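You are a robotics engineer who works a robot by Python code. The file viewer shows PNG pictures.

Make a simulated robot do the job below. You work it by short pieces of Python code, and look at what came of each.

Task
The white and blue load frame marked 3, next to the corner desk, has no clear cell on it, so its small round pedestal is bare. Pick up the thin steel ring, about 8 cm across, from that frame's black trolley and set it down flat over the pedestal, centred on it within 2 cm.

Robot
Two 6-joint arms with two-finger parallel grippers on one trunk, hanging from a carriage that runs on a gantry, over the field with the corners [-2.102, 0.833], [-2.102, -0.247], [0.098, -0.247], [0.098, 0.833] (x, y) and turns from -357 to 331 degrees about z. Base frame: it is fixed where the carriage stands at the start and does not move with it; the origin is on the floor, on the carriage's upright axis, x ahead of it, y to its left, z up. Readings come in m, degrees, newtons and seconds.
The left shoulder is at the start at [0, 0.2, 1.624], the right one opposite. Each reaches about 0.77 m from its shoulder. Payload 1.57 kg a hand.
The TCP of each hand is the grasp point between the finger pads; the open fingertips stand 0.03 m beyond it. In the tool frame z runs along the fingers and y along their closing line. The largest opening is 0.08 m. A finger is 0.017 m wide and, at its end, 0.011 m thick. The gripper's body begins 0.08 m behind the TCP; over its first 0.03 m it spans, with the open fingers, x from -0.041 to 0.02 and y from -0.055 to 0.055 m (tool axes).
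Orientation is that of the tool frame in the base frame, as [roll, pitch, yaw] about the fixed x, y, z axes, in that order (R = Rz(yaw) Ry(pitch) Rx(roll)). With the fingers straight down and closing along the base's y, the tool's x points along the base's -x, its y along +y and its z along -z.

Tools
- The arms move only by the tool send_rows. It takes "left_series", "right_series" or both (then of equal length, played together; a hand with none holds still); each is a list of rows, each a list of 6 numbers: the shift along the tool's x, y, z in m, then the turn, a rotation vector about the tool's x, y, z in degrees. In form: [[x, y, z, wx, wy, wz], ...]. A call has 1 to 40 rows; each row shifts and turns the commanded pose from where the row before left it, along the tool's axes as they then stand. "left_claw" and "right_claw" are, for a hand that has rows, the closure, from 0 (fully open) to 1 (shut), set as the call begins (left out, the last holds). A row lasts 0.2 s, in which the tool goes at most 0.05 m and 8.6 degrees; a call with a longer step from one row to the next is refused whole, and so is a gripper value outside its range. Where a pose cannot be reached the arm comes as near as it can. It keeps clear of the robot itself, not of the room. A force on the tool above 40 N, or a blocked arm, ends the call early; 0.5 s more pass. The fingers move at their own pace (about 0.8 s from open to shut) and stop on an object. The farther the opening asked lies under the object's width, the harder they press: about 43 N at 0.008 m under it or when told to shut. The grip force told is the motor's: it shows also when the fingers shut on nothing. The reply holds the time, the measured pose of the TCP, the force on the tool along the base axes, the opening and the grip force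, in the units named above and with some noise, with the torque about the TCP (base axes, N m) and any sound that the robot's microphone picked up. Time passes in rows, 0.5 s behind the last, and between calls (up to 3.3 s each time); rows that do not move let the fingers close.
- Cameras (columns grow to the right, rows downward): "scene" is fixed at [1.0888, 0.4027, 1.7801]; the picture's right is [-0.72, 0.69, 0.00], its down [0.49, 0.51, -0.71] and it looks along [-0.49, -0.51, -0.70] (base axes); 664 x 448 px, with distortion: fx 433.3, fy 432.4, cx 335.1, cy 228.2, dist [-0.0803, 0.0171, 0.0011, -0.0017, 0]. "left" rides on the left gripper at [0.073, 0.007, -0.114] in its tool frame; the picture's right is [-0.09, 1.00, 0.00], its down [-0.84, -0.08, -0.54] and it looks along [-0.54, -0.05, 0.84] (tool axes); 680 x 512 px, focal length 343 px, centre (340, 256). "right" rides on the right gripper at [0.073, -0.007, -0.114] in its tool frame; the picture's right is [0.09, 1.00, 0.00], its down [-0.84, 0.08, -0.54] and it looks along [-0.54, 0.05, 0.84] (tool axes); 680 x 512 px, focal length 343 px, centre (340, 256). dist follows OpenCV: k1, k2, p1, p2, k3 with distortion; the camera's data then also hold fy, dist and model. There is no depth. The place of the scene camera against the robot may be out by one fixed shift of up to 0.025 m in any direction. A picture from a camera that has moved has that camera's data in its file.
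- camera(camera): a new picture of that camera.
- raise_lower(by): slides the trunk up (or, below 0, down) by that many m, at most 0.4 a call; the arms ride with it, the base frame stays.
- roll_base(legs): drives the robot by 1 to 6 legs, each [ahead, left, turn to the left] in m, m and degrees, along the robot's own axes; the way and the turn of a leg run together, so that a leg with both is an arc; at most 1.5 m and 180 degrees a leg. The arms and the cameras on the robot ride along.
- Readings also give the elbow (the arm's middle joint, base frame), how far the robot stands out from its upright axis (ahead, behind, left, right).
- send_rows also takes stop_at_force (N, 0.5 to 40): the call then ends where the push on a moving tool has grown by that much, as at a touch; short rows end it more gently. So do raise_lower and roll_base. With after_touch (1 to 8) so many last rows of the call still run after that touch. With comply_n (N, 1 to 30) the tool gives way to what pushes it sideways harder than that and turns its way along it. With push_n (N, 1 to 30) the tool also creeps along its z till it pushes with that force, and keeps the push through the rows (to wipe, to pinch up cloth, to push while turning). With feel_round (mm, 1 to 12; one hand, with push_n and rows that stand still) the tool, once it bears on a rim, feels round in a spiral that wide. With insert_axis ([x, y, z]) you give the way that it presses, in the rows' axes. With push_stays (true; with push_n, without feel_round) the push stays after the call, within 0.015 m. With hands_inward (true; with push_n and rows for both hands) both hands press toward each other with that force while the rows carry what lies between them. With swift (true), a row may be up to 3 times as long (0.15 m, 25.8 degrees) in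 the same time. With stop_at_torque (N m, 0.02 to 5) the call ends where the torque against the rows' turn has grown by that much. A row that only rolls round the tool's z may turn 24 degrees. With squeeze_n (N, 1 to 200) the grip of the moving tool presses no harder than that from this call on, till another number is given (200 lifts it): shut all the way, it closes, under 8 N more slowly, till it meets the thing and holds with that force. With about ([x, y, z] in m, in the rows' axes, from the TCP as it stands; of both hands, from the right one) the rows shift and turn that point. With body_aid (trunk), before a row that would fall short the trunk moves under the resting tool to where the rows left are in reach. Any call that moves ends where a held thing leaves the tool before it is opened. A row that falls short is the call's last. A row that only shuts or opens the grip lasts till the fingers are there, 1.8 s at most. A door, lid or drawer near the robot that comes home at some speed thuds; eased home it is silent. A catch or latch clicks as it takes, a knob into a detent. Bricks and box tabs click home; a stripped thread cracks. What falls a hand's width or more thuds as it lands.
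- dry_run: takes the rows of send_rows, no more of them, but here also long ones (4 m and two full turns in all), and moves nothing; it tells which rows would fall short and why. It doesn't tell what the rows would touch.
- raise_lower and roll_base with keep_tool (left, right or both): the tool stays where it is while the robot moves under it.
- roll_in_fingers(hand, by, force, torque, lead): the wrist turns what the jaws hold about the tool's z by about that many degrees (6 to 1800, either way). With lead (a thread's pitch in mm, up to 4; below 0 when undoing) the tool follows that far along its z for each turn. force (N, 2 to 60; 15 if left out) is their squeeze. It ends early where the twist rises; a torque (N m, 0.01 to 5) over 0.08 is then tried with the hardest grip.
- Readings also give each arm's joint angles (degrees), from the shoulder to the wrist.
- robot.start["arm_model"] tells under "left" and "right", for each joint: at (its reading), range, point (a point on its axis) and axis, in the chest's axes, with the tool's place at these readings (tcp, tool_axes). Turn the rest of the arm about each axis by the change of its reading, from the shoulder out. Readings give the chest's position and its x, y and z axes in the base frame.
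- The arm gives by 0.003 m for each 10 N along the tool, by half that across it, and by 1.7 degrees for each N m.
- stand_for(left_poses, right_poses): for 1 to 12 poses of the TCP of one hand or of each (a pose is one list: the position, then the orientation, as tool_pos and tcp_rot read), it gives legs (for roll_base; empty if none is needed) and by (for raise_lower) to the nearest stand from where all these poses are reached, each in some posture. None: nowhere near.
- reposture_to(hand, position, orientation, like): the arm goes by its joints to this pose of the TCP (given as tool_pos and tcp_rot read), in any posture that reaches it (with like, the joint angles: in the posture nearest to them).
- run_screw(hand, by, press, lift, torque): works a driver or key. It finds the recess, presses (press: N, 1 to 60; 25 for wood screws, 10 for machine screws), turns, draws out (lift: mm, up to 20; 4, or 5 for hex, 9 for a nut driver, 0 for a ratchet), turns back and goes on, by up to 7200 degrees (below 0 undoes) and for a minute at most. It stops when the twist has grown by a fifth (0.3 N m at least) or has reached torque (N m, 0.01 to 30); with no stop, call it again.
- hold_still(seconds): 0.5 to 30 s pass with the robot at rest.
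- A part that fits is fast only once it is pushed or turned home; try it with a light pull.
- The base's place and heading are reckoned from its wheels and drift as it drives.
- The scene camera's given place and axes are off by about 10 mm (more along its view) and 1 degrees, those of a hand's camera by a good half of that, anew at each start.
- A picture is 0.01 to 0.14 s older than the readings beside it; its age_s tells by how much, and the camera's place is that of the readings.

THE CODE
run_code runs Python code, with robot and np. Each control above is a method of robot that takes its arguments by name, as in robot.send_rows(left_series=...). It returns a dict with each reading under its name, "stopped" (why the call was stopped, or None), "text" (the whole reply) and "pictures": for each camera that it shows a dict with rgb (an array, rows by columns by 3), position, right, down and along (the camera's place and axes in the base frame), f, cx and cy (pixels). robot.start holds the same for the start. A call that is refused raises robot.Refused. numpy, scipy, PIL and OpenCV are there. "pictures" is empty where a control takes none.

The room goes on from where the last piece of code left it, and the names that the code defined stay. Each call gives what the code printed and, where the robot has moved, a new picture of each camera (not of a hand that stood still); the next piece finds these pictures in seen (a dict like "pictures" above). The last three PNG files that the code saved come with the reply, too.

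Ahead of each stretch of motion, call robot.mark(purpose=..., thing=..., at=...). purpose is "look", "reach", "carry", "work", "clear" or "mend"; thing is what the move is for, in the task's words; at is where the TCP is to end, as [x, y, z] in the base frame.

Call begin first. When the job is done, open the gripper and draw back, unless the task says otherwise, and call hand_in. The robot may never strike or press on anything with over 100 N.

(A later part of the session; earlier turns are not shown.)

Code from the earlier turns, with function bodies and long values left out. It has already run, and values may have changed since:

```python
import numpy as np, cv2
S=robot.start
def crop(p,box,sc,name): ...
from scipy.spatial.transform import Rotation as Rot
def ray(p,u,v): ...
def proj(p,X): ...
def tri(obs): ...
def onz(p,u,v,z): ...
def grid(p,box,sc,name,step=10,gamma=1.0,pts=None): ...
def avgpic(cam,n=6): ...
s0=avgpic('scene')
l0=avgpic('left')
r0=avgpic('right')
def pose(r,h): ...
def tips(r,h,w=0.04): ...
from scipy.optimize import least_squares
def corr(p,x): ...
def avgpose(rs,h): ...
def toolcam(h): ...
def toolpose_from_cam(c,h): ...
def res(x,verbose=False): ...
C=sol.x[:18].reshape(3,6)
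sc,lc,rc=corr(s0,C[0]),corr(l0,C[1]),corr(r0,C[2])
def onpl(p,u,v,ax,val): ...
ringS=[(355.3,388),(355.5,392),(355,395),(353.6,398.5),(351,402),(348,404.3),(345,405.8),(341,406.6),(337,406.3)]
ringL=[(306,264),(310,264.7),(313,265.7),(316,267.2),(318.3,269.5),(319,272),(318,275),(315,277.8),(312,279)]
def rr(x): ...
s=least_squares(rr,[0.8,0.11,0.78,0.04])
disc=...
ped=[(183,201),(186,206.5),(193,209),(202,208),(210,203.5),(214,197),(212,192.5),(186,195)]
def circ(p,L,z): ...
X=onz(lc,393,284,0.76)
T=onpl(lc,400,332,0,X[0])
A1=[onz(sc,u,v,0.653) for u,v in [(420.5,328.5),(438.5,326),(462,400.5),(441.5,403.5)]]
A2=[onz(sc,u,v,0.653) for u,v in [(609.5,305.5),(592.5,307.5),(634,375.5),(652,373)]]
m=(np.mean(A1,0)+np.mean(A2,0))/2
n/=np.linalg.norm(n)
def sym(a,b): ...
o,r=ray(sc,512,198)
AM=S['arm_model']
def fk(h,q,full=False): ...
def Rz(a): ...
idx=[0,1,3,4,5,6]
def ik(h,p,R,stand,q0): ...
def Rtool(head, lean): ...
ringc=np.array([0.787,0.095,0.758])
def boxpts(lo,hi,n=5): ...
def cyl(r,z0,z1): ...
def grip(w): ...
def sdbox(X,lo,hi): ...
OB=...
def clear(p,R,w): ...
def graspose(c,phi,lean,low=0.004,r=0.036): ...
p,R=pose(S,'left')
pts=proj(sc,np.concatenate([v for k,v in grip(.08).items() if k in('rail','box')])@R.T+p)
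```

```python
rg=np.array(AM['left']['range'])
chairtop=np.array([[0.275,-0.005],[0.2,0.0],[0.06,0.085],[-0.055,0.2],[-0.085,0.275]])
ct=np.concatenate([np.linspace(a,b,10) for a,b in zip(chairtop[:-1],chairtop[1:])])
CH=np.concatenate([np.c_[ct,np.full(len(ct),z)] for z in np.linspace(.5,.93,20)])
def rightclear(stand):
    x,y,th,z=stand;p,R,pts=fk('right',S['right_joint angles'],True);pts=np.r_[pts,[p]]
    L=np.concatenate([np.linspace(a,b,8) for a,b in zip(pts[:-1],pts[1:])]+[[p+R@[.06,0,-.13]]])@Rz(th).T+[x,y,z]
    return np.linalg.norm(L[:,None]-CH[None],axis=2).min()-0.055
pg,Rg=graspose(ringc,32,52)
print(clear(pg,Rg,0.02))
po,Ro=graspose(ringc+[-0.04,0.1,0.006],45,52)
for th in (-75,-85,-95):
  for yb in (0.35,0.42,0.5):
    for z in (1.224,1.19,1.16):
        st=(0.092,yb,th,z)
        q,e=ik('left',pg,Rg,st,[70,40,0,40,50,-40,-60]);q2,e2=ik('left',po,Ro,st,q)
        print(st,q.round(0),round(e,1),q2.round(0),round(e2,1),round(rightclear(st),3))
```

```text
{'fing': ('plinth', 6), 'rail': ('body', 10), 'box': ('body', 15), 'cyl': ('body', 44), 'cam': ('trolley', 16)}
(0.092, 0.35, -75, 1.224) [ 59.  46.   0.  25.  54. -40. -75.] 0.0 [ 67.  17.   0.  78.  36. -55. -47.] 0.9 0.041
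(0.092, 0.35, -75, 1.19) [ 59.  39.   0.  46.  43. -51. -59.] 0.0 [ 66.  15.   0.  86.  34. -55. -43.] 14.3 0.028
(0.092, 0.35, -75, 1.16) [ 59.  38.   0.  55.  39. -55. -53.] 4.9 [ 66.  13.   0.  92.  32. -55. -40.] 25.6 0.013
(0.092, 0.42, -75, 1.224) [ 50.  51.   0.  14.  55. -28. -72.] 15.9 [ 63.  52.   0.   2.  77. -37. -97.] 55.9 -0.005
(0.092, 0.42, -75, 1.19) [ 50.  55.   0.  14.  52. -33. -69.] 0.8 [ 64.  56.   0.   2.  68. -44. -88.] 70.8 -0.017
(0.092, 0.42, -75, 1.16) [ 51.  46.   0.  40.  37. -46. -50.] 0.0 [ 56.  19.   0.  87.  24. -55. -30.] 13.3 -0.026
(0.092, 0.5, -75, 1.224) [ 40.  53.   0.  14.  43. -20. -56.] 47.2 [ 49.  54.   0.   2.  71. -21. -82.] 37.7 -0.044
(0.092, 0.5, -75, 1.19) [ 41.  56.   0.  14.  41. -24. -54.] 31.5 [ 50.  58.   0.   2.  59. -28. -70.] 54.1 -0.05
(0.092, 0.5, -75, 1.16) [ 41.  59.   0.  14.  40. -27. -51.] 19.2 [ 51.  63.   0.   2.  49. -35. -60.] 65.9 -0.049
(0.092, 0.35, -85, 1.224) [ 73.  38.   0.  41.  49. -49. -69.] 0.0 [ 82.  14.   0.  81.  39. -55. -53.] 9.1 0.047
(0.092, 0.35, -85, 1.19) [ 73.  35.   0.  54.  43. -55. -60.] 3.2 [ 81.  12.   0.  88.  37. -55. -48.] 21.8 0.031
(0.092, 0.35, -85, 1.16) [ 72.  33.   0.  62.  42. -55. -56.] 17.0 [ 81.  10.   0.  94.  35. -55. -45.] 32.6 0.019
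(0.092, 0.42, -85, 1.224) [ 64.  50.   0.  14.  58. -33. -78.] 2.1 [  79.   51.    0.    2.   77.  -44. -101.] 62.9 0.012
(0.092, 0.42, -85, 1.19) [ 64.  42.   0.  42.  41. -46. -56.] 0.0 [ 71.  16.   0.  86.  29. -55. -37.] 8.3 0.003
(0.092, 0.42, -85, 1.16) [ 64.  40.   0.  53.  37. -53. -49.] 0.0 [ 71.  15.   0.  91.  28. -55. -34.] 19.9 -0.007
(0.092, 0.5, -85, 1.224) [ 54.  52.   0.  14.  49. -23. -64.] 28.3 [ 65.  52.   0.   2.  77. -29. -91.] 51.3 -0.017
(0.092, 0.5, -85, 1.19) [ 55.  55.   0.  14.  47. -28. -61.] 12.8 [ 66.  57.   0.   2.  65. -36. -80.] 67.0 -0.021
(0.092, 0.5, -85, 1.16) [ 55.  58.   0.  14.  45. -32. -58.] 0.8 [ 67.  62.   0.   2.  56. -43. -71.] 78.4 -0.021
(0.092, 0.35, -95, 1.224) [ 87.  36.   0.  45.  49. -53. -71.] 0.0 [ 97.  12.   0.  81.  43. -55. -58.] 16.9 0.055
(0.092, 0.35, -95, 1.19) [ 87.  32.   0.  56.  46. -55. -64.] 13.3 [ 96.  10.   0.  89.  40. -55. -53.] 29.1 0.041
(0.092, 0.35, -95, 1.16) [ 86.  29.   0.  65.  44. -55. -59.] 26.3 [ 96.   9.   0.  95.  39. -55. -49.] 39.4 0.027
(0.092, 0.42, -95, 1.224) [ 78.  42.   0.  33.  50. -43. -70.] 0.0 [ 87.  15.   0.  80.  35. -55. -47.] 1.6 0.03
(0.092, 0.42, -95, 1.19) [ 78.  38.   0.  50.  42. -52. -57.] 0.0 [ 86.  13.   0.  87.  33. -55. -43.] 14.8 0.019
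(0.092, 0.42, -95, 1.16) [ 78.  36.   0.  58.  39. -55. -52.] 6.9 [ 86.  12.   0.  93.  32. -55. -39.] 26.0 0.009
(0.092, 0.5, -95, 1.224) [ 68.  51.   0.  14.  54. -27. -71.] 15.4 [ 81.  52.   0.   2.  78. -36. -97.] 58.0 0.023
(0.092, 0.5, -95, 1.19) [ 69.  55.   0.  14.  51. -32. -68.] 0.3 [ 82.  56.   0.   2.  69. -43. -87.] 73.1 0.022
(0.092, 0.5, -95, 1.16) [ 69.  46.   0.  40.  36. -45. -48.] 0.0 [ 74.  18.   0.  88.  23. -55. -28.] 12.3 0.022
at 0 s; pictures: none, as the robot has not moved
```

```python
pg,Rg=graspose(ringc,33,53)
print(clear(pg,Rg,0.02))
pm,Rm_=graspose(ringc+[0.0,0.045,0.006],42,53);print(clear(pm,Rm_,0.006))
po,Ro=graspose(ringc+[0.01,0.1,0.01],55,53);print(clear(po,Ro,0.006))
q0=[70,30,0,60,45,-45,-60]
for th in (-60,-68,-76,-84):
  for yb in (0.25,0.28,0.31):
    for z in (1.26,1.24,1.224):
        st=(0.094,yb,th,z)
        q,e=ik('left',pg,Rg,st,q0);q1,e1=ik('left',pm,Rm_,st,q0);q2,e2=ik('left',po,Ro,st,q0)
        print(st,q[[0,3,5]].round(0),round(e,1),q1[[3,5]].round(0),round(e1,1),q2[[3,5]].round(0),round(e2,1),round(rightclear(st),3))
pedc=np.array([0.879,-0.141,1.255])
for yb in (0.28,0.15,0.05,0.0,-0.1):
  for phi in (55,70,85):
    for z in (1.62,):
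        p,R=graspose(pedc,phi,53);q,e=ik('left',p,R,(0.094,yb,-72,z),[50,30,0,60,0,-45,0]);q2,e2=ik('left',p+[0,0,.06],R,(0.094,yb,-72,z),[50,30,0,60,0,-45,0]);print(yb,phi,q.round(0),round(e,1),q2.round(0),round(e2,1),clear(p,R,.01)['cyl'])
```

```text
{'fing': ('plinth', 7), 'rail': ('body', 11), 'box': ('body', 16), 'cyl': ('body', 45), 'cam': ('trolley', 13)}
{'fing': ('plinth', 40), 'rail': ('body', 49), 'box': ('body', 58), 'cyl': ('trolley', 82), 'cam': ('trolley', 44)}
{'fing': ('desk', 13), 'rail': ('desk', 70), 'box': ('desk', 86), 'cyl': ('desk', 101), 'cam': ('desk', 74)}
(0.094, 0.25, -60, 1.26) [ 49.  14. -36.] 17.3 [ 33. -40.] 0.0 [ 53. -40.] 0.0 0.101
(0.094, 0.25, -60, 1.24) [ 50.  14. -39.] 7.9 [ 45. -46.] 0.0 [ 61. -45.] 0.0 0.094
(0.094, 0.25, -60, 1.224) [ 51.  14. -42.] 0.8 [ 52. -49.] 0.0 [ 66. -48.] 0.0 0.088
(0.094, 0.28, -60, 1.26) [ 45.  14. -32.] 21.7 [ 27. -36.] 0.0 [ 52. -37.] 0.0 0.077
(0.094, 0.28, -60, 1.24) [ 46.  14. -35.] 12.0 [ 42. -42.] 0.0 [ 60. -42.] 0.0 0.07
(0.094, 0.28, -60, 1.224) [ 47.  14. -38.] 4.7 [ 49. -46.] 0.0 [ 65. -46.] 0.0 0.064
(0.094, 0.31, -60, 1.26) [ 41.  14. -29.] 27.6 [ 14. -29.] 1.2 [ 49. -34.] 0.0 0.052
(0.094, 0.31, -60, 1.24) [ 42.  14. -31.] 17.7 [ 37. -37.] 0.0 [ 57. -39.] 0.0 0.046
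(0.094, 0.31, -60, 1.224) [ 43.  14. -34.] 10.1 [ 46. -42.] 0.0 [ 63. -43.] 0.0 0.042
(0.094, 0.25, -68, 1.26) [ 61.  14. -40.] 7.3 [ 44. -46.] 0.0 [ 59. -44.] 0.0 0.109
(0.094, 0.25, -68, 1.24) [ 62.  26. -46.] 0.0 [ 53. -51.] 0.0 [ 66. -49.] 0.0 0.103
(0.094, 0.25, -68, 1.224) [ 62.  39. -51.] 0.0 [ 59. -54.] 0.0 [ 70. -52.] 0.0 0.098
(0.094, 0.28, -68, 1.26) [ 57.  14. -37.] 10.2 [ 42. -42.] 0.0 [ 59. -41.] 0.0 0.089
(0.094, 0.28, -68, 1.24) [ 58.  14. -40.] 0.7 [ 52. -47.] 0.0 [ 65. -46.] 0.0 0.083
(0.094, 0.28, -68, 1.224) [ 58.  35. -47.] 0.0 [ 58. -51.] 0.0 [ 70. -49.] 0.0 0.078
(0.094, 0.31, -68, 1.26) [ 53.  14. -33.] 14.7 [ 39. -38.] 0.0 [ 57. -38.] 0.0 0.069
(0.094, 0.31, -68, 1.24) [ 54.  14. -36.] 4.9 [ 49. -44.] 0.0 [ 64. -43.] 0.0 0.063
(0.094, 0.31, -68, 1.224) [ 54.  27. -41.] 0.0 [ 55. -47.] 0.0 [ 69. -47.] 0.0 0.058
(0.094, 0.25, -76, 1.26) [ 73.  14. -45.] 0.7 [ 49. -51.] 0.0 [ 62. -48.] 0.0 0.12
(0.094, 0.25, -76, 1.24) [ 73.  38. -52.] 0.0 [ 57. -55.] 0.0 [ 68. -52.] 0.0 0.113
(0.094, 0.25, -76, 1.224) [ 73.  46. -55.] 2.3 [ 62. -55.] 6.3 [ 73. -55.] 0.4 0.105
(0.094, 0.28, -76, 1.26) [ 69.  14. -41.] 2.3 [ 49. -47.] 0.0 [ 62. -45.] 0.0 0.1
(0.094, 0.28, -76, 1.24) [ 69.  36. -48.] 0.0 [ 57. -51.] 0.0 [ 69. -49.] 0.0 0.093
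(0.094, 0.28, -76, 1.224) [ 69.  45. -52.] 0.0 [ 63. -55.] 0.0 [ 73. -53.] 0.0 0.087
(0.094, 0.31, -76, 1.26) [ 65.  14. -37.] 5.3 [ 47. -44.] 0.0 [ 62. -42.] 0.0 0.08
(0.094, 0.31, -76, 1.24) [ 65.  31. -44.] 0.0 [ 56. -48.] 0.0 [ 69. -46.] 0.0 0.073
(0.094, 0.31, -76, 1.224) [ 65.  41. -48.] 0.0 [ 61. -51.] 0.0 [ 73. -50.] 0.0 0.068
(0.094, 0.25, -84, 1.26) [ 85.  27. -51.] 0.0 [ 51. -54.] 0.0 [ 62. -51.] 0.0 0.125
(0.094, 0.25, -84, 1.24) [ 85.  41. -55.] 3.3 [ 59. -55.] 7.2 [ 69. -55.] 0.0 0.115
(0.094, 0.25, -84, 1.224) [ 84.  48. -55.] 12.0 [ 64. -55.] 14.0 [ 73. -55.] 6.6 0.106
(0.094, 0.28, -84, 1.26) [ 81.  26. -47.] 0.0 [ 52. -51.] 0.0 [ 64. -48.] 0.0 0.105
(0.094, 0.28, -84, 1.24) [ 81.  42. -53.] 0.0 [ 60. -55.] 0.0 [ 70. -52.] 0.0 0.097
(0.094, 0.28, -84, 1.224) [ 80.  49. -55.] 3.7 [ 64. -55.] 7.0 [ 74. -55.] 1.0 0.088
(0.094, 0.31, -84, 1.26) [ 77.  19. -42.] 0.0 [ 51. -48.] 0.0 [ 64. -45.] 0.0 0.086
(0.094, 0.31, -84, 1.24) [ 77.  39. -49.] 0.0 [ 59. -52.] 0.0 [ 71. -50.] 0.0 0.078
(0.094, 0.31, -84, 1.224) [ 77.  48. -53.] 0.0 [ 64. -55.] 0.0 [ 75. -53.] 0.0 0.071
0.28 55 [ 35.  63.   0.  14.  -3. -19.   4.] 61.3 [ 35.  68.   0.  14.  -2. -24.   3.] 43.2 ('post', 86)
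0.28 70 [ 32.  63.   0.  14. -30. -23.  39.] 59.2 [ 31.  68.   0.  14. -27. -29.  36.] 41.9 ('post', 117)
0.28 85 [ 28.  63.   0.  14. -44. -31.  62.] 67.6 [ 28.  68.   0.  14. -42. -37.  58.] 51.9 ('post', 147)
0.15 55 [ 47.  62.   0.  14.  19. -25. -24.] 1.4 [ 47.  55.   0.  44.  11. -47. -14.] 0.0 ('post', 86)
0.15 70 [ 41.  54.   0.  33. -15. -35.  19.] 0.0 [ 41.  52.   0.  51. -11. -51.  13.] 0.0 ('post', 117)
0.15 85 [ 36.  62.   0.  14. -44. -36.  58.] 1.4 [ 36.  55.   0.  44. -31. -55.  39.] 0.0 ('post', 147)
0.05 55 [ 58.  44.   0.  53.  23. -48. -29.] 0.0 [ 58.  45.   0.  63.  20. -55. -24.] 11.3 ('post', 86)
0.05 70 [ 52.  39.   0.  63.   0. -48.  -0.] 0.0 [ 52.  40.   0.  71.   0. -55.  -0.] 12.4 ('post', 117)
0.05 85 [ 46.  39.   0.  63. -21. -52.  27.] 0.0 [ 46.  39.   0.  71. -20. -55.  23.] 19.8 ('post', 147)
0.0 55 [ 64.  41.   0.  58.  27. -53. -35.] 0.0 [ 64.  41.   0.  67.  26. -55. -30.] 20.7 ('post', 86)
0.0 70 [ 58.  35.   0.  69.   7. -52.  -8.] 0.0 [ 58.  36.   0.  77.   6. -55.  -7.] 18.6 ('post', 117)
0.0 85 [ 52.  34.   0.  71. -15. -54.  18.] 0.0 [ 52.  34.   0.  79. -14. -55.  16.] 23.4 ('post', 147)
-0.1 55 [ 76.  40.   0.  58.  38. -55. -48.] 11.4 [ 75.  38.   0.  69.  36. -55. -42.] 35.7 ('post', 86)
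-0.1 70 [ 72.  32.   0.  74.  19. -55. -23.] 3.8 [ 71.  32.   0.  82.  18. -55. -20.] 27.8 ('post', 117)
-0.1 85 [ 65.  29.   0.  80.  -2. -55.   2.] 3.1 [ 65.  28.   0.  87.  -2. -55.   2.] 27.1 ('post', 147)
at 0 s; pictures: none, as the robot has not moved
```

```python
def eul(R): return Rot.from_matrix(R).as_euler('xyz',degrees=True)
r=robot.stand_for(left_poses=[list(map(float,np.r_[pg,eul(Rg)])),list(map(float,np.r_[po,eul(Ro)]))])
print({k:v for k,v in r.items() if k!='pictures'})
```

```text
{'stopped': None, 'text': 'legs: None\nby: None', 'legs': None, 'by': None}
at 0 s; pictures: scene
```

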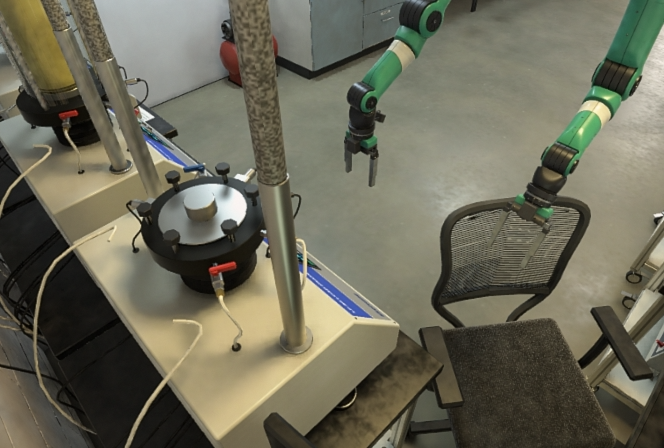

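```python
def L(p,R): return list(map(float,np.r_[p,eul(R)]))
for nm,p,R in [('g',pg,Rg),('o',po,Ro),('g-5',pg-[.05,0,0],Rg),('g-10',pg-[.1,0,0],Rg),('g-15',pg-[.15,0,0],Rg),('g-20',pg-[.2,0,0],Rg),('g-30',pg-[.3,0,0],Rg),('g+z',pg+[0,0,.39],Rg),('o+z',po+[0,0,.39],Ro),('ped',*graspose(pedc,65,53))]:
    r=robot.stand_for(left_poses=[L(p,R)]);print(nm,r['text'].replace('\n',' '))
def row(p0,R0,p1,R1): return list(map(float,np.r_[R0.T@(p1-p0),np.degrees(Rot.from_matrix(R0.T@R1).as_rotvec())]))
st=(0.094,0.28,-75,1.23)
pc=Rz(75)@(pg-[st[0],st[1],st[3]])+[0,0,1.624];Rc=Rz(75)@Rg
p0,R0=pose(S,'left')
r=robot.dry_run(left_series=[row(p0,R0,pc,Rc)]);print(r['text'])
```

```text
g legs: [[0.0982, 0.225, 0.0], [0.0, 0.0, -90.0]] by: -0.6
o legs: [[0.075, 0.375, 0.0], [0.0, 0.0, -90.0]] by: -0.6
g-5 legs: [[0.0982, 0.075, 0.0], [0.0, 0.0, -30.0]] by: -0.6
g-10 legs: [[0.0982, 0.075, 0.0], [0.0, 0.0, -30.0]] by: -0.6
g-15 legs: [[0.0982, 0.0, 0.0], [0.0, 0.0, -15.0]] by: -0.6
g-20 legs: [[0.0982, 0.0, 0.0]] by: -0.6
g-30 legs: [] by: -0.6
g+z legs: [[0.0982, 0.225, 0.0], [0.0, 0.0, -90.0]] by: -0.2
o+z legs: [[0.075, 0.375, 0.0], [0.0, 0.0, -90.0]] by: -0.2
ped legs: [[0.0982, 0.0, 0.0], [0.0, 0.0, -90.0]] by: 0.0
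every row is in reach
at 0 s; pictures: scene
```

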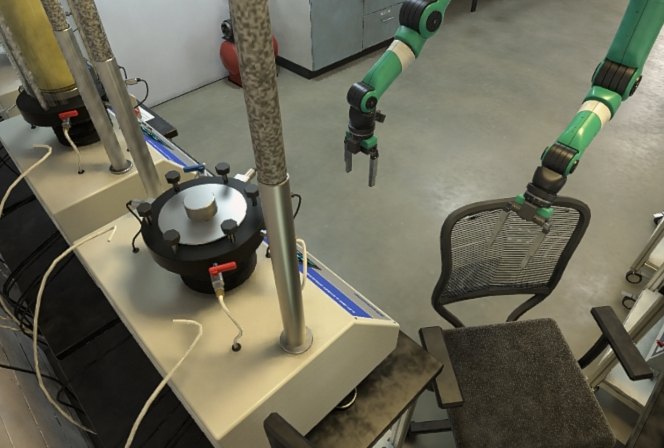

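```python
th=-75;ch=np.array([0.094,0.28,0]);a=np.radians(th/2)
leg=Rz(-th/2)@ch/(np.sin(a)/a)
endp=Rz(th)@np.array(S['left_tool_pos'])+ch
robot.mark(purpose='reach',thing='thin steel ring',at=[float(v) for v in endp])
r=robot.roll_base(legs=[[float(leg[0]),float(leg[1]),th]]);print(r['text']);last=r
```

```text
time: 3.7
left_tool_pos: [0.3709, 0.0284, 1.0001]
left_tcp_rot: [180.0, 28.7, 104.7]
left_ft_force: [-1.1, 0.1, 0.2]
left_ft_torque: [0.0, 0.02, 0.01]
left_grip_width: 0.0799
left_finger_force: 0.0
left_joint angles: [0.0, -4.5, 0.0, 71.6, 0.0, -38.4, 0.0]
left_elbow: [0.2906, 0.3312, 1.3243]
right_tool_pos: [-0.0565, -0.1244, 0.9993]
right_tcp_rot: [-180.0, 0.0, 104.7]
right_ft_force: [-0.6, 0.1, 0.1]
right_ft_torque: [0.04, 0.03, 0.03]
right_grip_width: 0.0799
right_finger_force: 0.0
right_joint angles: [8.4, 32.6, 0.0, 22.5, 0.0, -55.0, -8.4]
right_elbow: [-0.0757, 0.047, 1.3875]
trunk travel left (down, up): [-0.624, 0.012]
robot x, y, heading: [0.0972, 0.2874, -75.3]
stands out: [0.404, 0.094, 0.263, 0.308]
chest position: [0.0973, 0.2876, 1.6239]
chest axes: [[0.2541, -0.9672, 0.0001], [0.9672, 0.2541, -0.0001], [0.0001, 0.0001, 1.0]]
cut short: leg 1
at 4 s; pictures: scene, right, left
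```

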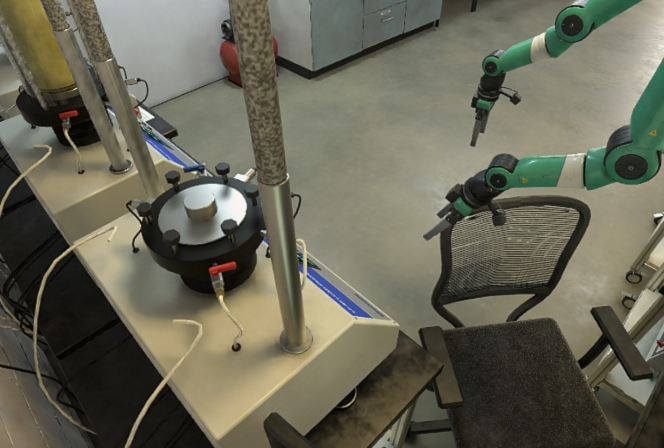

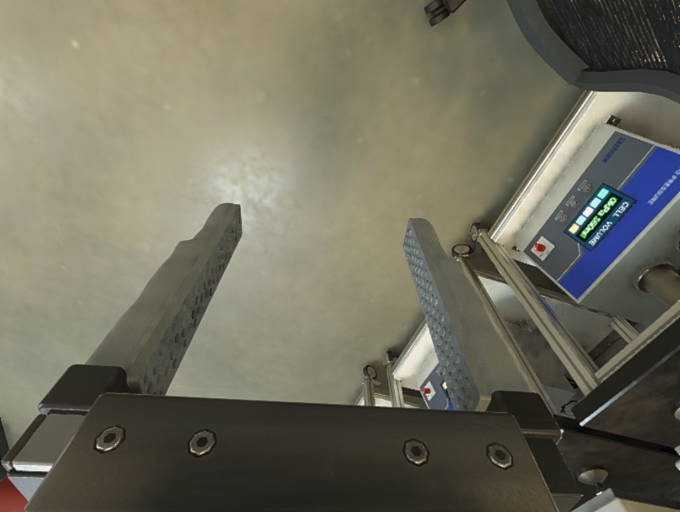

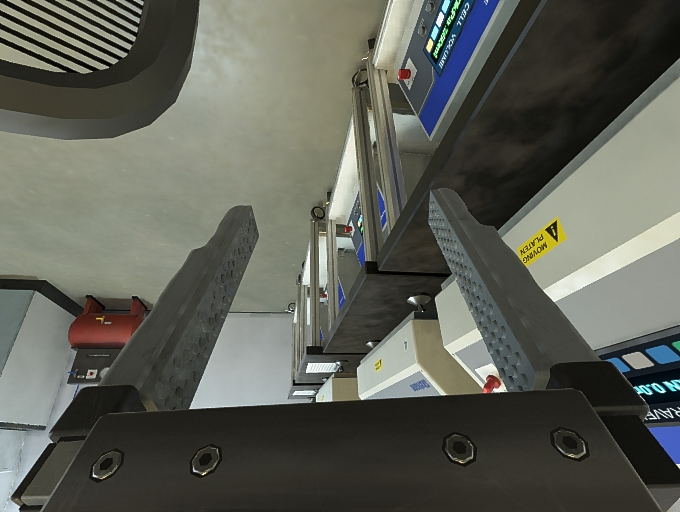

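```python
def snap(n=5):
    s=avgpic('scene',n);l=avgpic('left',n);l['cx']=339.5;l['cy']=255.5;s['cam']='scene';l['cam']='left';return s,l
s1,l1=snap();rd1=last
p,R=pose(last,'left')
cam=corr(l1,C[1])
pts=proj(sc,np.r_[tips(last,'left'),[cam['position'],cam['position']-cam['along']*0.03]])
grid(s1,(410,140,540,250),9,'a.png',pts=pts,gamma=.5)
pts=proj(sc,tips(last,'right'))
grid(s1,(455,40,535,160),9,'b.png',pts=pts,gamma=.6)
def ontoolplane(u,v,p,R,y):
    o,d=ray(sc,u,v);o=R.T@(o-p);d=R.T@d;return o+d*(y-o[1])/d[1]
for uv in [(493,224),(505,224),(504,212),(447,195),(456,185)]: print(uv,ontoolplane(*uv,p,R,0.007))
```

```text
(493, 224) [ 0.0839  0.007  -0.1098]
(505, 224) [ 0.0996  0.007  -0.1327]
(504, 212) [ 0.0746  0.007  -0.1556]
(447, 195) [-0.0373  0.007  -0.0838]
(456, 185) [-0.0418  0.007  -0.1231]
at 4 s; pictures: a.png, b.png
```

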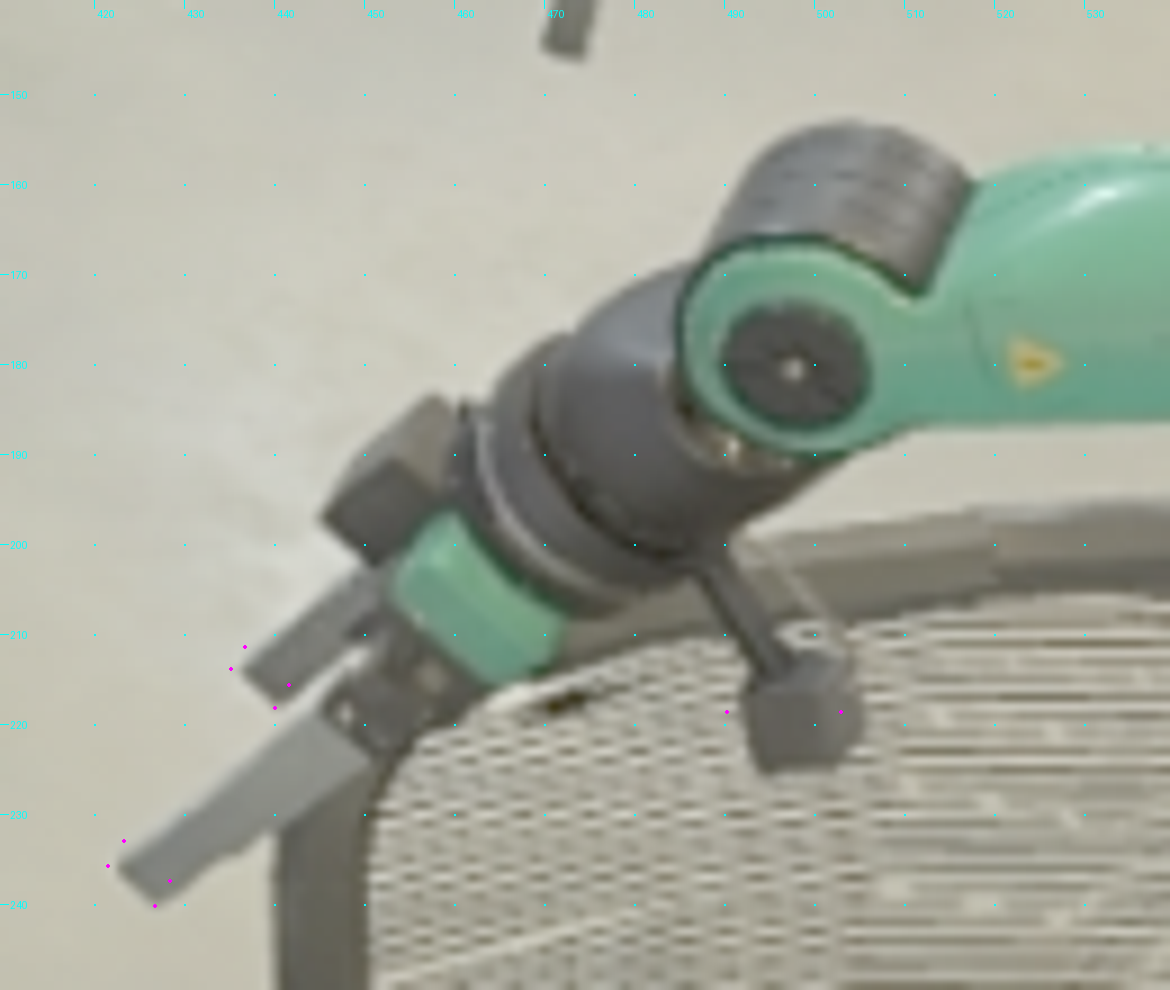

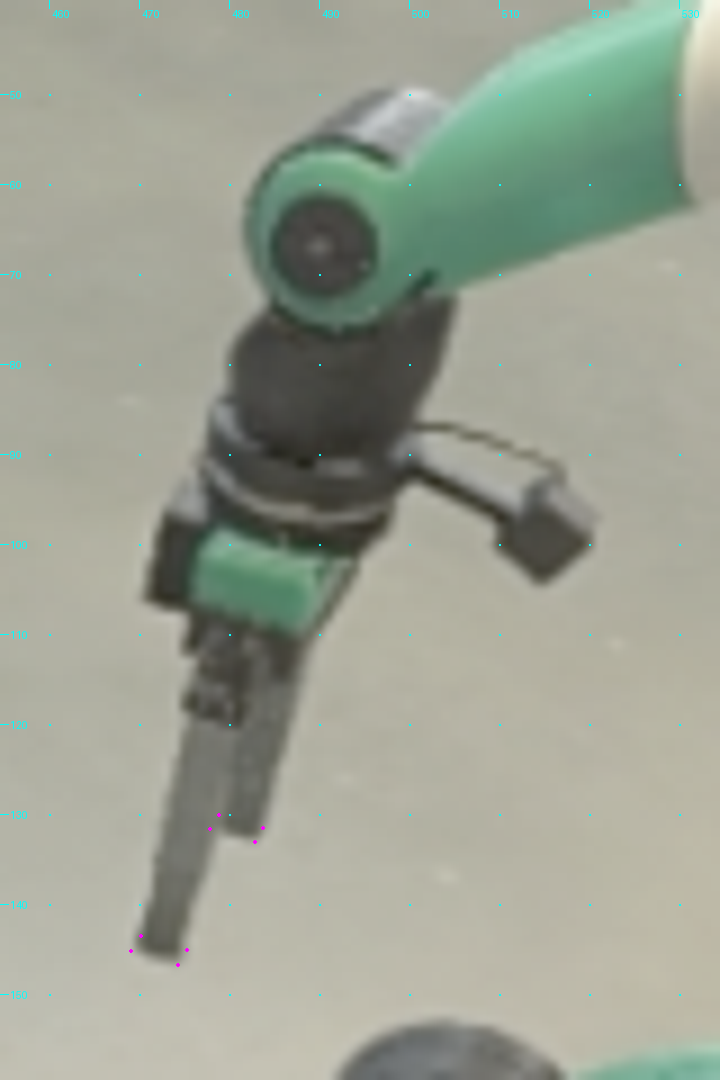

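```python
from scipy.spatial.transform import Slerp
from scipy.interpolate import PchipInterpolator
def path(p0,R0,wps,step=0.035,ang=6.0,nmin=3):
    Ps=np.array([p0]+[w[0] for w in wps]);Rs=Rot.from_matrix([R0]+[w[1] for w in wps])
    d=np.array([max(np.linalg.norm(Ps[i+1]-Ps[i])/step,np.degrees((Rs[i].inv()*Rs[i+1]).magnitude())/ang,1e-3) for i in range(len(wps))])
    T=np.r_[0,np.cumsum(d)];n=max(nmin,int(np.ceil(T[-1]*1.25)))
    u=np.linspace(0,1,n+1);u=0.5*u+0.5*(3*u**2-2*u**3);t=np.clip(u*T[-1],0,T[-1])
    PP=PchipInterpolator(T,Ps)(t);RR=Slerp(T,Rs)(t).as_matrix()
    return [row(PP[i],RR[i],PP[i+1],RR[i+1]) for i in range(n)],PP,RR
def stand(r): c=r['chest position'];return (c[0],c[1],r['robot x, y, heading'][2],c[2])
def check(PP,RR,r,w,st=None,every=1):
    q=r['left_joint angles']
    for p,R in list(zip(PP,RR))[::every]:
        q=np.array(q);q[3]=max(q[3],35)
        q,e=ik('left',p,R,st or stand(r),q);c=clear(p,R,w);k=min(c,key=lambda k:c[k][1]);print(p.round(3),q.round(0),round(e,1),k,c[k])
LEAN=54
pg,Rg=graspose(ringc,33,LEAN)
Rp=Rtool(-45,LEAN);pp=np.array([0.785,0.197,0.862])
st=stand(last);stl=(*st[:3],1.235)
print(rightclear(stl))
rows,PP,RR=path(pp,Rp,[(pg-Rg[:,2]*0.04,Rg),(pg,Rg)],step=0.015);check(PP,RR,last,0.022,stl)
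print()
rows,PP,RR=path(*pose(last,'left'),[(np.array([0.60,0.09,1.10]),Rtool(-58,42)),(pp+[0,0,0.389],Rp)]);check(PP,RR,last,0.022,every=2)
print(robot.dry_run(left_series=rows)['text'])
```

```text
0.0834139584989973
[0.785 0.197 0.862] [ 72.  15.   0.  87.  38. -55. -48.] 23.1 fing ('body', 30)
[0.785 0.193 0.856] [ 71.  16.   0.  85.  39. -55. -49.] 21.8 fing ('body', 25)
[0.786 0.186 0.848] [ 71.  17.   0.  82.  41. -55. -52.] 20.1 fing ('body', 19)
[0.787 0.179 0.839] [ 71.  19.   0.  78.  43. -55. -55.] 18.0 fing ('body', 15)
[0.788 0.171 0.829] [ 71.  21.   0.  73.  45. -55. -59.] 15.6 fing ('plinth', 14)
[0.79  0.162 0.82 ] [ 70.  23.   0.  67.  47. -55. -63.] 13.1 fing ('plinth', 8)
[0.793 0.153 0.811] [ 70.  26.   0.  61.  49. -55. -68.] 10.2 fing ('plinth', 9)
[0.796 0.144 0.803] [ 69.  29.   0.  56.  50. -55. -69.] 3.5 fing ('plinth', 10)
[0.801 0.137 0.796] [ 68.  31.   0.  50.  51. -53. -71.] 0.0 fing ('plinth', 8)
[0.806 0.13  0.79 ] [ 68.  34.   0.  44.  53. -51. -74.] 0.0 fing ('plinth', 8)
[0.81  0.125 0.787] [ 67.  36.   0.  39.  55. -48. -77.] 0.0 fing ('plinth', 7)

[0.371 0.028 1.   ] [ -0.  -5.   0.  72.  -0. -39.   0.] 0.0 rail ('body', 227)
[0.405 0.034 1.011] [  8.  -6.   0.  75.   4. -39.  -8.] 0.0 rail ('body', 195)
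[0.451 0.044 1.028] [ 18.  -6.   0.  79.  10. -40. -19.] 0.0 rail ('body', 152)
[0.505 0.058 1.05 ] [ 30.  -6.   0.  82.  17. -43. -29.] 0.0 fing ('body', 100)
[0.56  0.076 1.078] [ 41.  -3.   0.  85.  23. -47. -37.] 0.0 fing ('body', 43)
[0.615 0.096 1.109] [ 50.   0.   0.  87.  27. -52. -42.] 0.0 fing ('body', -13)
[0.666 0.12  1.144] [ 57.   4.   0.  88.  30. -55. -45.] 2.2 fing ('body', 7)
[0.711 0.145 1.179] [ 63.   8.   0.  88.  33. -55. -47.] 10.2 fing ('body', 43)
[0.748 0.169 1.213] [ 67.  11.   0.  87.  36. -55. -48.] 16.7 fing ('body', 78)
[0.775 0.189 1.24 ] [ 71.  14.   0.  87.  38. -55. -48.] 21.5 fing ('post', 89)
left hand would fall short: row 13, 14, 15, 16, 17, 18 (row 13: joint 5 at its end (1 is at the shoulder); short by 0.034 m and 2.0 degrees; another posture of the arm reaches the last pose; with body_aid the robot looks for a place from which the rows are in reach)
at 4 s; pictures: scene
```

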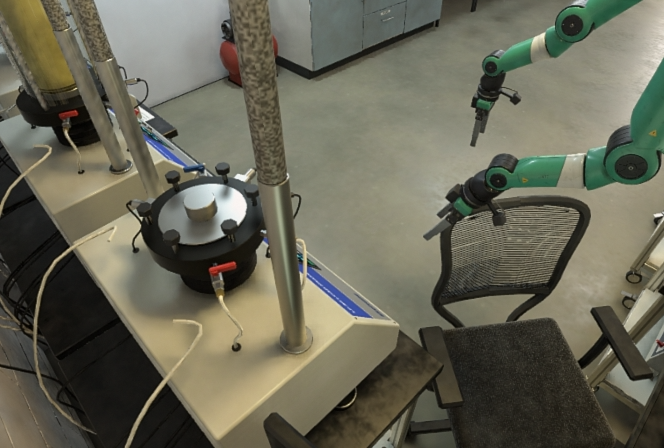

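```python
def cornerpose(corner,phi,lean):
    R=Rtool(phi-90,lean);return np.array(corner)-R@[0.0085,0,0.03],R
cg=pg+Rg@[0.0085,0,0.03];print(cg)
et=np.array([-np.sin(np.radians(33)),np.cos(np.radians(33)),0])
pA,RA=cornerpose([0.805,0.19,0.795],50,60)
pB,RB=cornerpose(cg+et*0.025+[0,0,0.023],35,58)
stl=(*st[:3],1.24)
rows,PP,RR=path(pA,RA,[(pB,RB),(pg,Rg)],step=0.015);check(PP,RR,last,0.022,stl)
print()
rows,PP,RR=path(*pose(last,'left'),[(np.array([0.60,0.12,1.10]),Rtool(-55,45)),(pA+[0,0,0.384],RA)]);check(PP,RR,last,0.022,every=2)
print(robot.dry_run(left_series=rows)['text'])
```

```text
[0.8208 0.109  0.762 ]
[0.788 0.204 0.817] [ 74.  15.   0.  76.  46. -48. -56.] 0.0 fing ('body', 46)
[0.789 0.195 0.817] [ 73.  17.   0.  75.  47. -49. -58.] 0.0 fing ('plinth', 39)
[0.789 0.183 0.816] [ 72.  18.   0.  72.  48. -50. -60.] 0.0 fing ('plinth', 27)
[0.791 0.17  0.814] [ 71.  21.   0.  68.  50. -51. -63.] 0.0 fing ('plinth', 15)
[0.793 0.157 0.811] [ 71.  24.   0.  63.  52. -53. -68.] 0.0 fing ('plinth', 9)
[0.796 0.145 0.807] [ 70.  27.   0.  57.  54. -53. -72.] 0.0 fing ('plinth', 6)
[0.8   0.136 0.801] [ 69.  30.   0.  51.  53. -52. -73.] 0.0 fing ('plinth', 4)
[0.806 0.129 0.793] [ 68.  34.   0.  43.  54. -49. -76.] 0.0 fing ('plinth', 6)
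[0.81  0.125 0.787] [ 67.  37.   0.  36.  56. -47. -79.] 0.0 fing ('plinth', 7)

[0.371 0.028 1.   ] [ -0.  -5.   0.  72.  -0. -39.   0.] 0.0 rail ('body', 227)
[0.403 0.04  1.013] [  7.  -7.   0.  77.   3. -39.  -7.] 0.0 rail ('body', 198)
[0.447 0.057 1.031] [ 19. -10.   0.  82.  10. -39. -18.] 0.0 rail ('body', 158)
[0.499 0.078 1.053] [ 32. -10.   0.  86.  18. -42. -31.] 0.0 fing ('body', 105)
[0.556 0.101 1.079] [ 45.  -8.   0.  88.  26. -45. -42.] 0.0 fing ('body', 47)
[0.614 0.126 1.107] [ 56.  -4.   0.  88.  33. -49. -48.] 0.0 fing ('body', -13)
[0.669 0.15  1.135] [ 63.   1.   0.  87.  37. -50. -52.] 0.0 fing ('body', -1)
[0.719 0.172 1.162] [ 68.   6.   0.  83.  41. -50. -54.] 0.0 fing ('body', 29)
[0.759 0.19  1.185] [ 72.  11.   0.  80.  44. -50. -56.] 0.0 fing ('body', 59)
[0.788 0.204 1.201] [ 74.  15.   0.  76.  46. -48. -56.] 0.0 fing ('body', 81)
every row is in reach
at 4 s; pictures: scene
```

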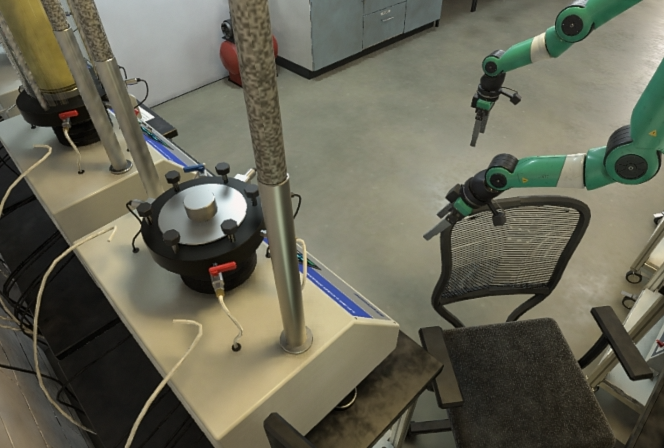

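```python
robot.mark(purpose='reach',thing='thin steel ring',at=[float(v) for v in PP[-1]])
last=robot.send_rows(left_series=rows,left_claw=0.725);print(last['text'])
s2,l2=snap();rd2=last
```

```text
time: 7.9
left_tool_pos: [0.7879, 0.2026, 1.2035]
left_tcp_rot: [179.8, 59.6, 139.7]
left_ft_force: [-0.6, 0.3, -0.2]
left_ft_torque: [0.03, 0.02, 0.0]
left_grip_width: 0.0226
left_finger_force: 0.1
left_joint angles: [73.6, 15.6, 0.0, 76.4, 45.4, -48.6, -55.6]
left_elbow: [0.4019, 0.3369, 1.3418]
right_tool_pos: [-0.0564, -0.1242, 0.9993]
right_tcp_rot: [-180.0, 0.0, 104.7]
right_ft_force: [-0.8, -0.2, -1.1]
right_ft_torque: [0.01, -0.01, 0.03]
right_grip_width: 0.0799
right_finger_force: 0.1
right_joint angles: [8.4, 32.6, 0.0, 22.4, 0.0, -55.0, -8.4]
right_elbow: [-0.0757, 0.047, 1.3875]
left joints allow a turn about the tool's z of: [110.0, -220.0]
trunk travel left (down, up): [-0.624, 0.012]
robot x, y, heading: [0.0973, 0.2875, -75.3]
stands out: [0.404, 0.094, 0.683, 0.308]
chest position: [0.0975, 0.2877, 1.6239]
chest axes: [[0.254, -0.9672, 0.0], [0.9672, 0.254, 0.0], [0.0, 0.0, 1.0]]
at 8 s; pictures: scene, left
```

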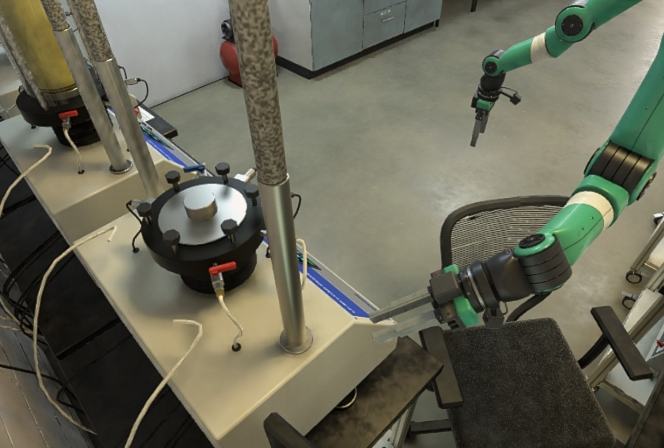

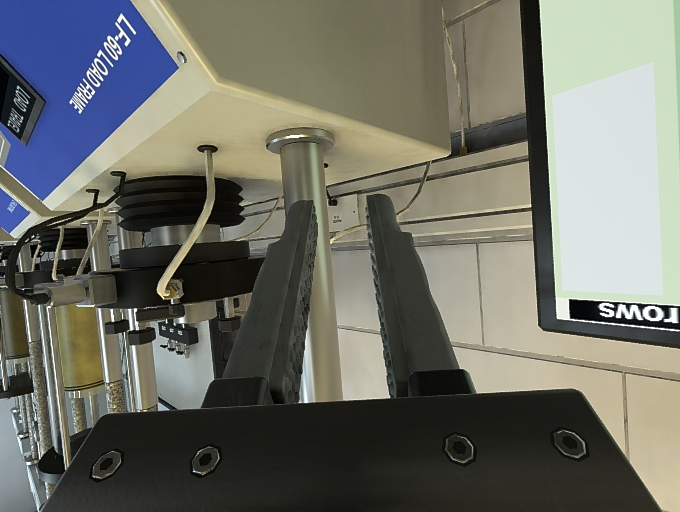

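```python
c2=corr(l2,C[1])
print('screw top',tri([(sc,355.3,317.7),(c2,182,57.5)]))
print('top corner',tri([(sc,354,322.5),(c2,216,83)]))
print('rear corner',tri([(sc,219,439),(c2,451,152)]))
print('mon',tri([(sc,272,412),(c2,539,330)]))
pts=proj(sc,tips(last,'left',0.0113))
grid(s2,(340,250,490,360),8,'a.png',pts=pts,gamma=.7)
E=np.r_[np.linspace([.785,.131,1.11],[1.063,.131,1.11],20),np.linspace([.785,.131,1.11],[.635,.131,.93],20),[[.879+.075*np.cos(a),-.141+.075*np.sin(a),1.255] for a in np.linspace(0,6.28,30)]]
grid(l2,(60,30,460,380),3,'b.png',pts=proj(c2,E),gamma=.7,step=20)
```

```text
screw top (array([0.7727, 0.1215, 1.1021]), [array([0. , 0.1]), array([-0.2,  0.1])])
top corner (array([0.786 , 0.1307, 1.1139]), [array([-0. , -0.6]), array([ 1.5, -1.2])])
rear corner (array([1.0631, 0.1309, 1.1129]), [array([-0. , -0.1]), array([ 0.1, -0.1])])
mon (array([1.0119, 0.2205, 1.2896]), [array([-0.3, -0.8]), array([ 1. , -0.4])])
at 8 s; pictures: a.png, b.png
```

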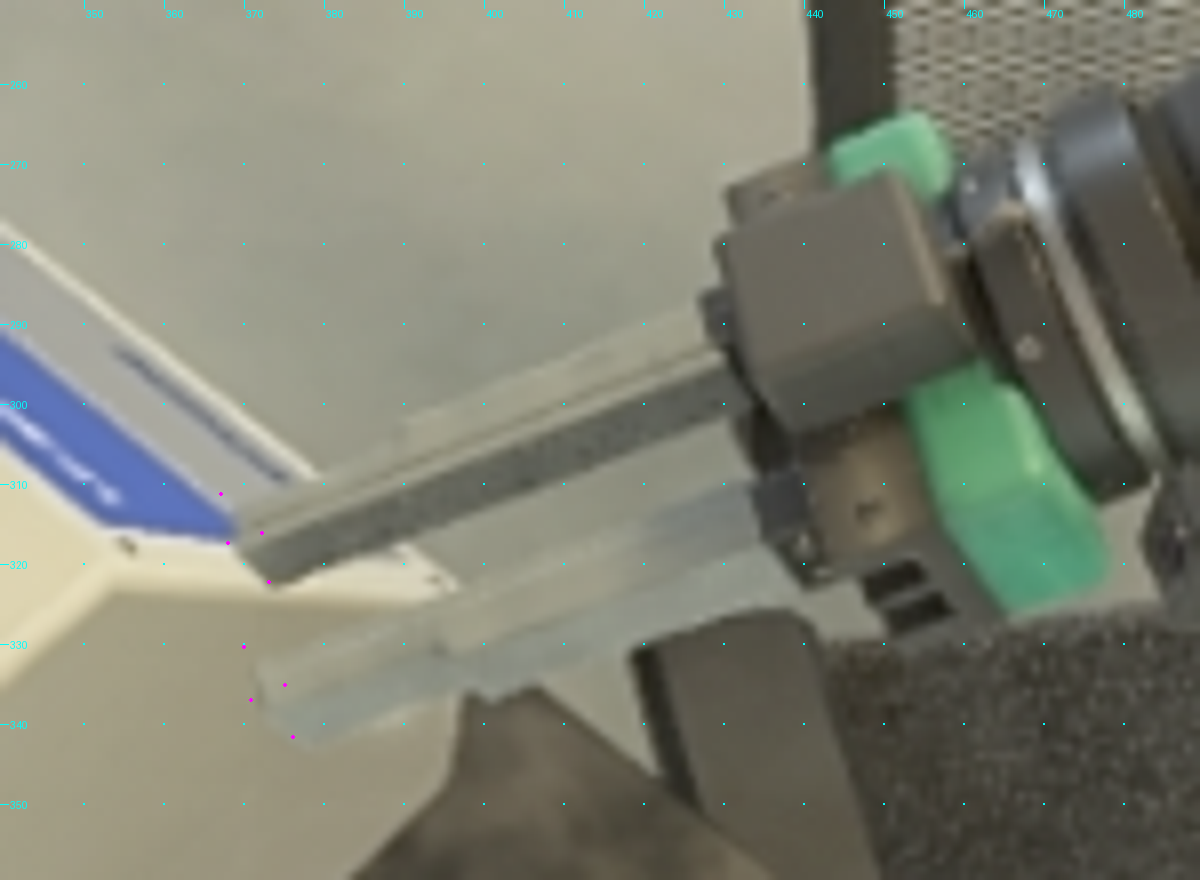

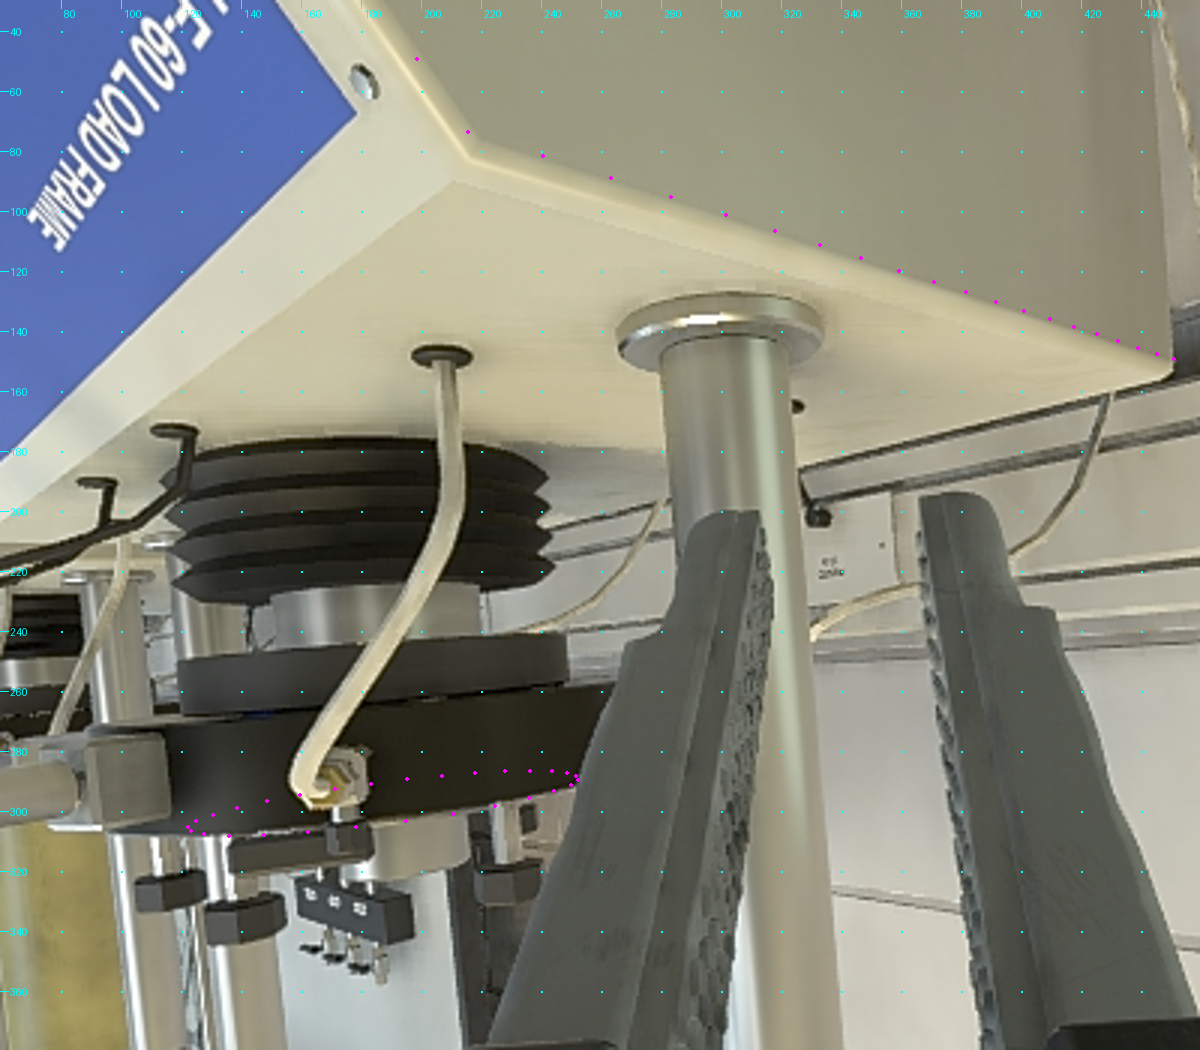

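```python
p,R=pose(last,'left')
robot.mark(purpose='reach',thing='thin steel ring',at=[float(v) for v in p-[0,0,0.384]])
last=robot.raise_lower(by=-0.384);print(last['text'])
s3,l3=snap();rd3=last
c3=corr(l3,C[1])
def circle(c,r,z,n=48): return np.array([[c[0]+r*np.cos(a),c[1]+r*np.sin(a),z] for a in np.linspace(0,2*np.pi,n,endpoint=False)])
E=np.r_[circle(ringc,.039,.78),circle(ringc,.039,.758),np.linspace([.7,.131,.838],[1.06,.131,.838],30),np.linspace([.7,.12,.815],[1.05,.12,.815],30)]
grid(l3,(60,60,460,380),3,'b.png',pts=proj(c3,E),gamma=.6,step=20)
```

```text
time: 12.9
left_tool_pos: [0.7885, 0.2042, 0.8181]
left_tcp_rot: [179.6, 59.7, 139.7]
left_ft_force: [-0.6, -0.2, 0.4]
left_ft_torque: [-0.01, 0.02, 0.03]
left_grip_width: 0.0226
left_finger_force: 0.0
left_joint angles: [73.6, 15.5, 0.0, 76.5, 45.3, -48.6, -55.6]
left_elbow: [0.405, 0.3367, 0.956]
right_tool_pos: [-0.0567, -0.1255, 0.6167]
right_tcp_rot: [-180.0, 0.0, 104.7]
right_ft_force: [0.3, 0.6, 0.1]
right_ft_torque: [0.05, 0.02, -0.01]
right_grip_width: 0.0799
right_finger_force: 0.1
right_joint angles: [8.3, 32.5, 0.0, 22.7, 0.0, -55.2, -8.3]
right_elbow: [-0.0751, 0.0471, 1.0005]
trunk travel left (down, up): [-0.24, 0.396]
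robot x, y, heading: [0.0973, 0.2875, -75.3]
stands out: [0.404, 0.094, 0.683, 0.307]
chest position: [0.097, 0.2875, 1.2407]
chest axes: [[0.254, -0.9672, 0.0], [0.9672, 0.254, 0.0], [0.0, 0.0, 1.0]]
at 13 s; pictures: scene, right, left, b.png
```

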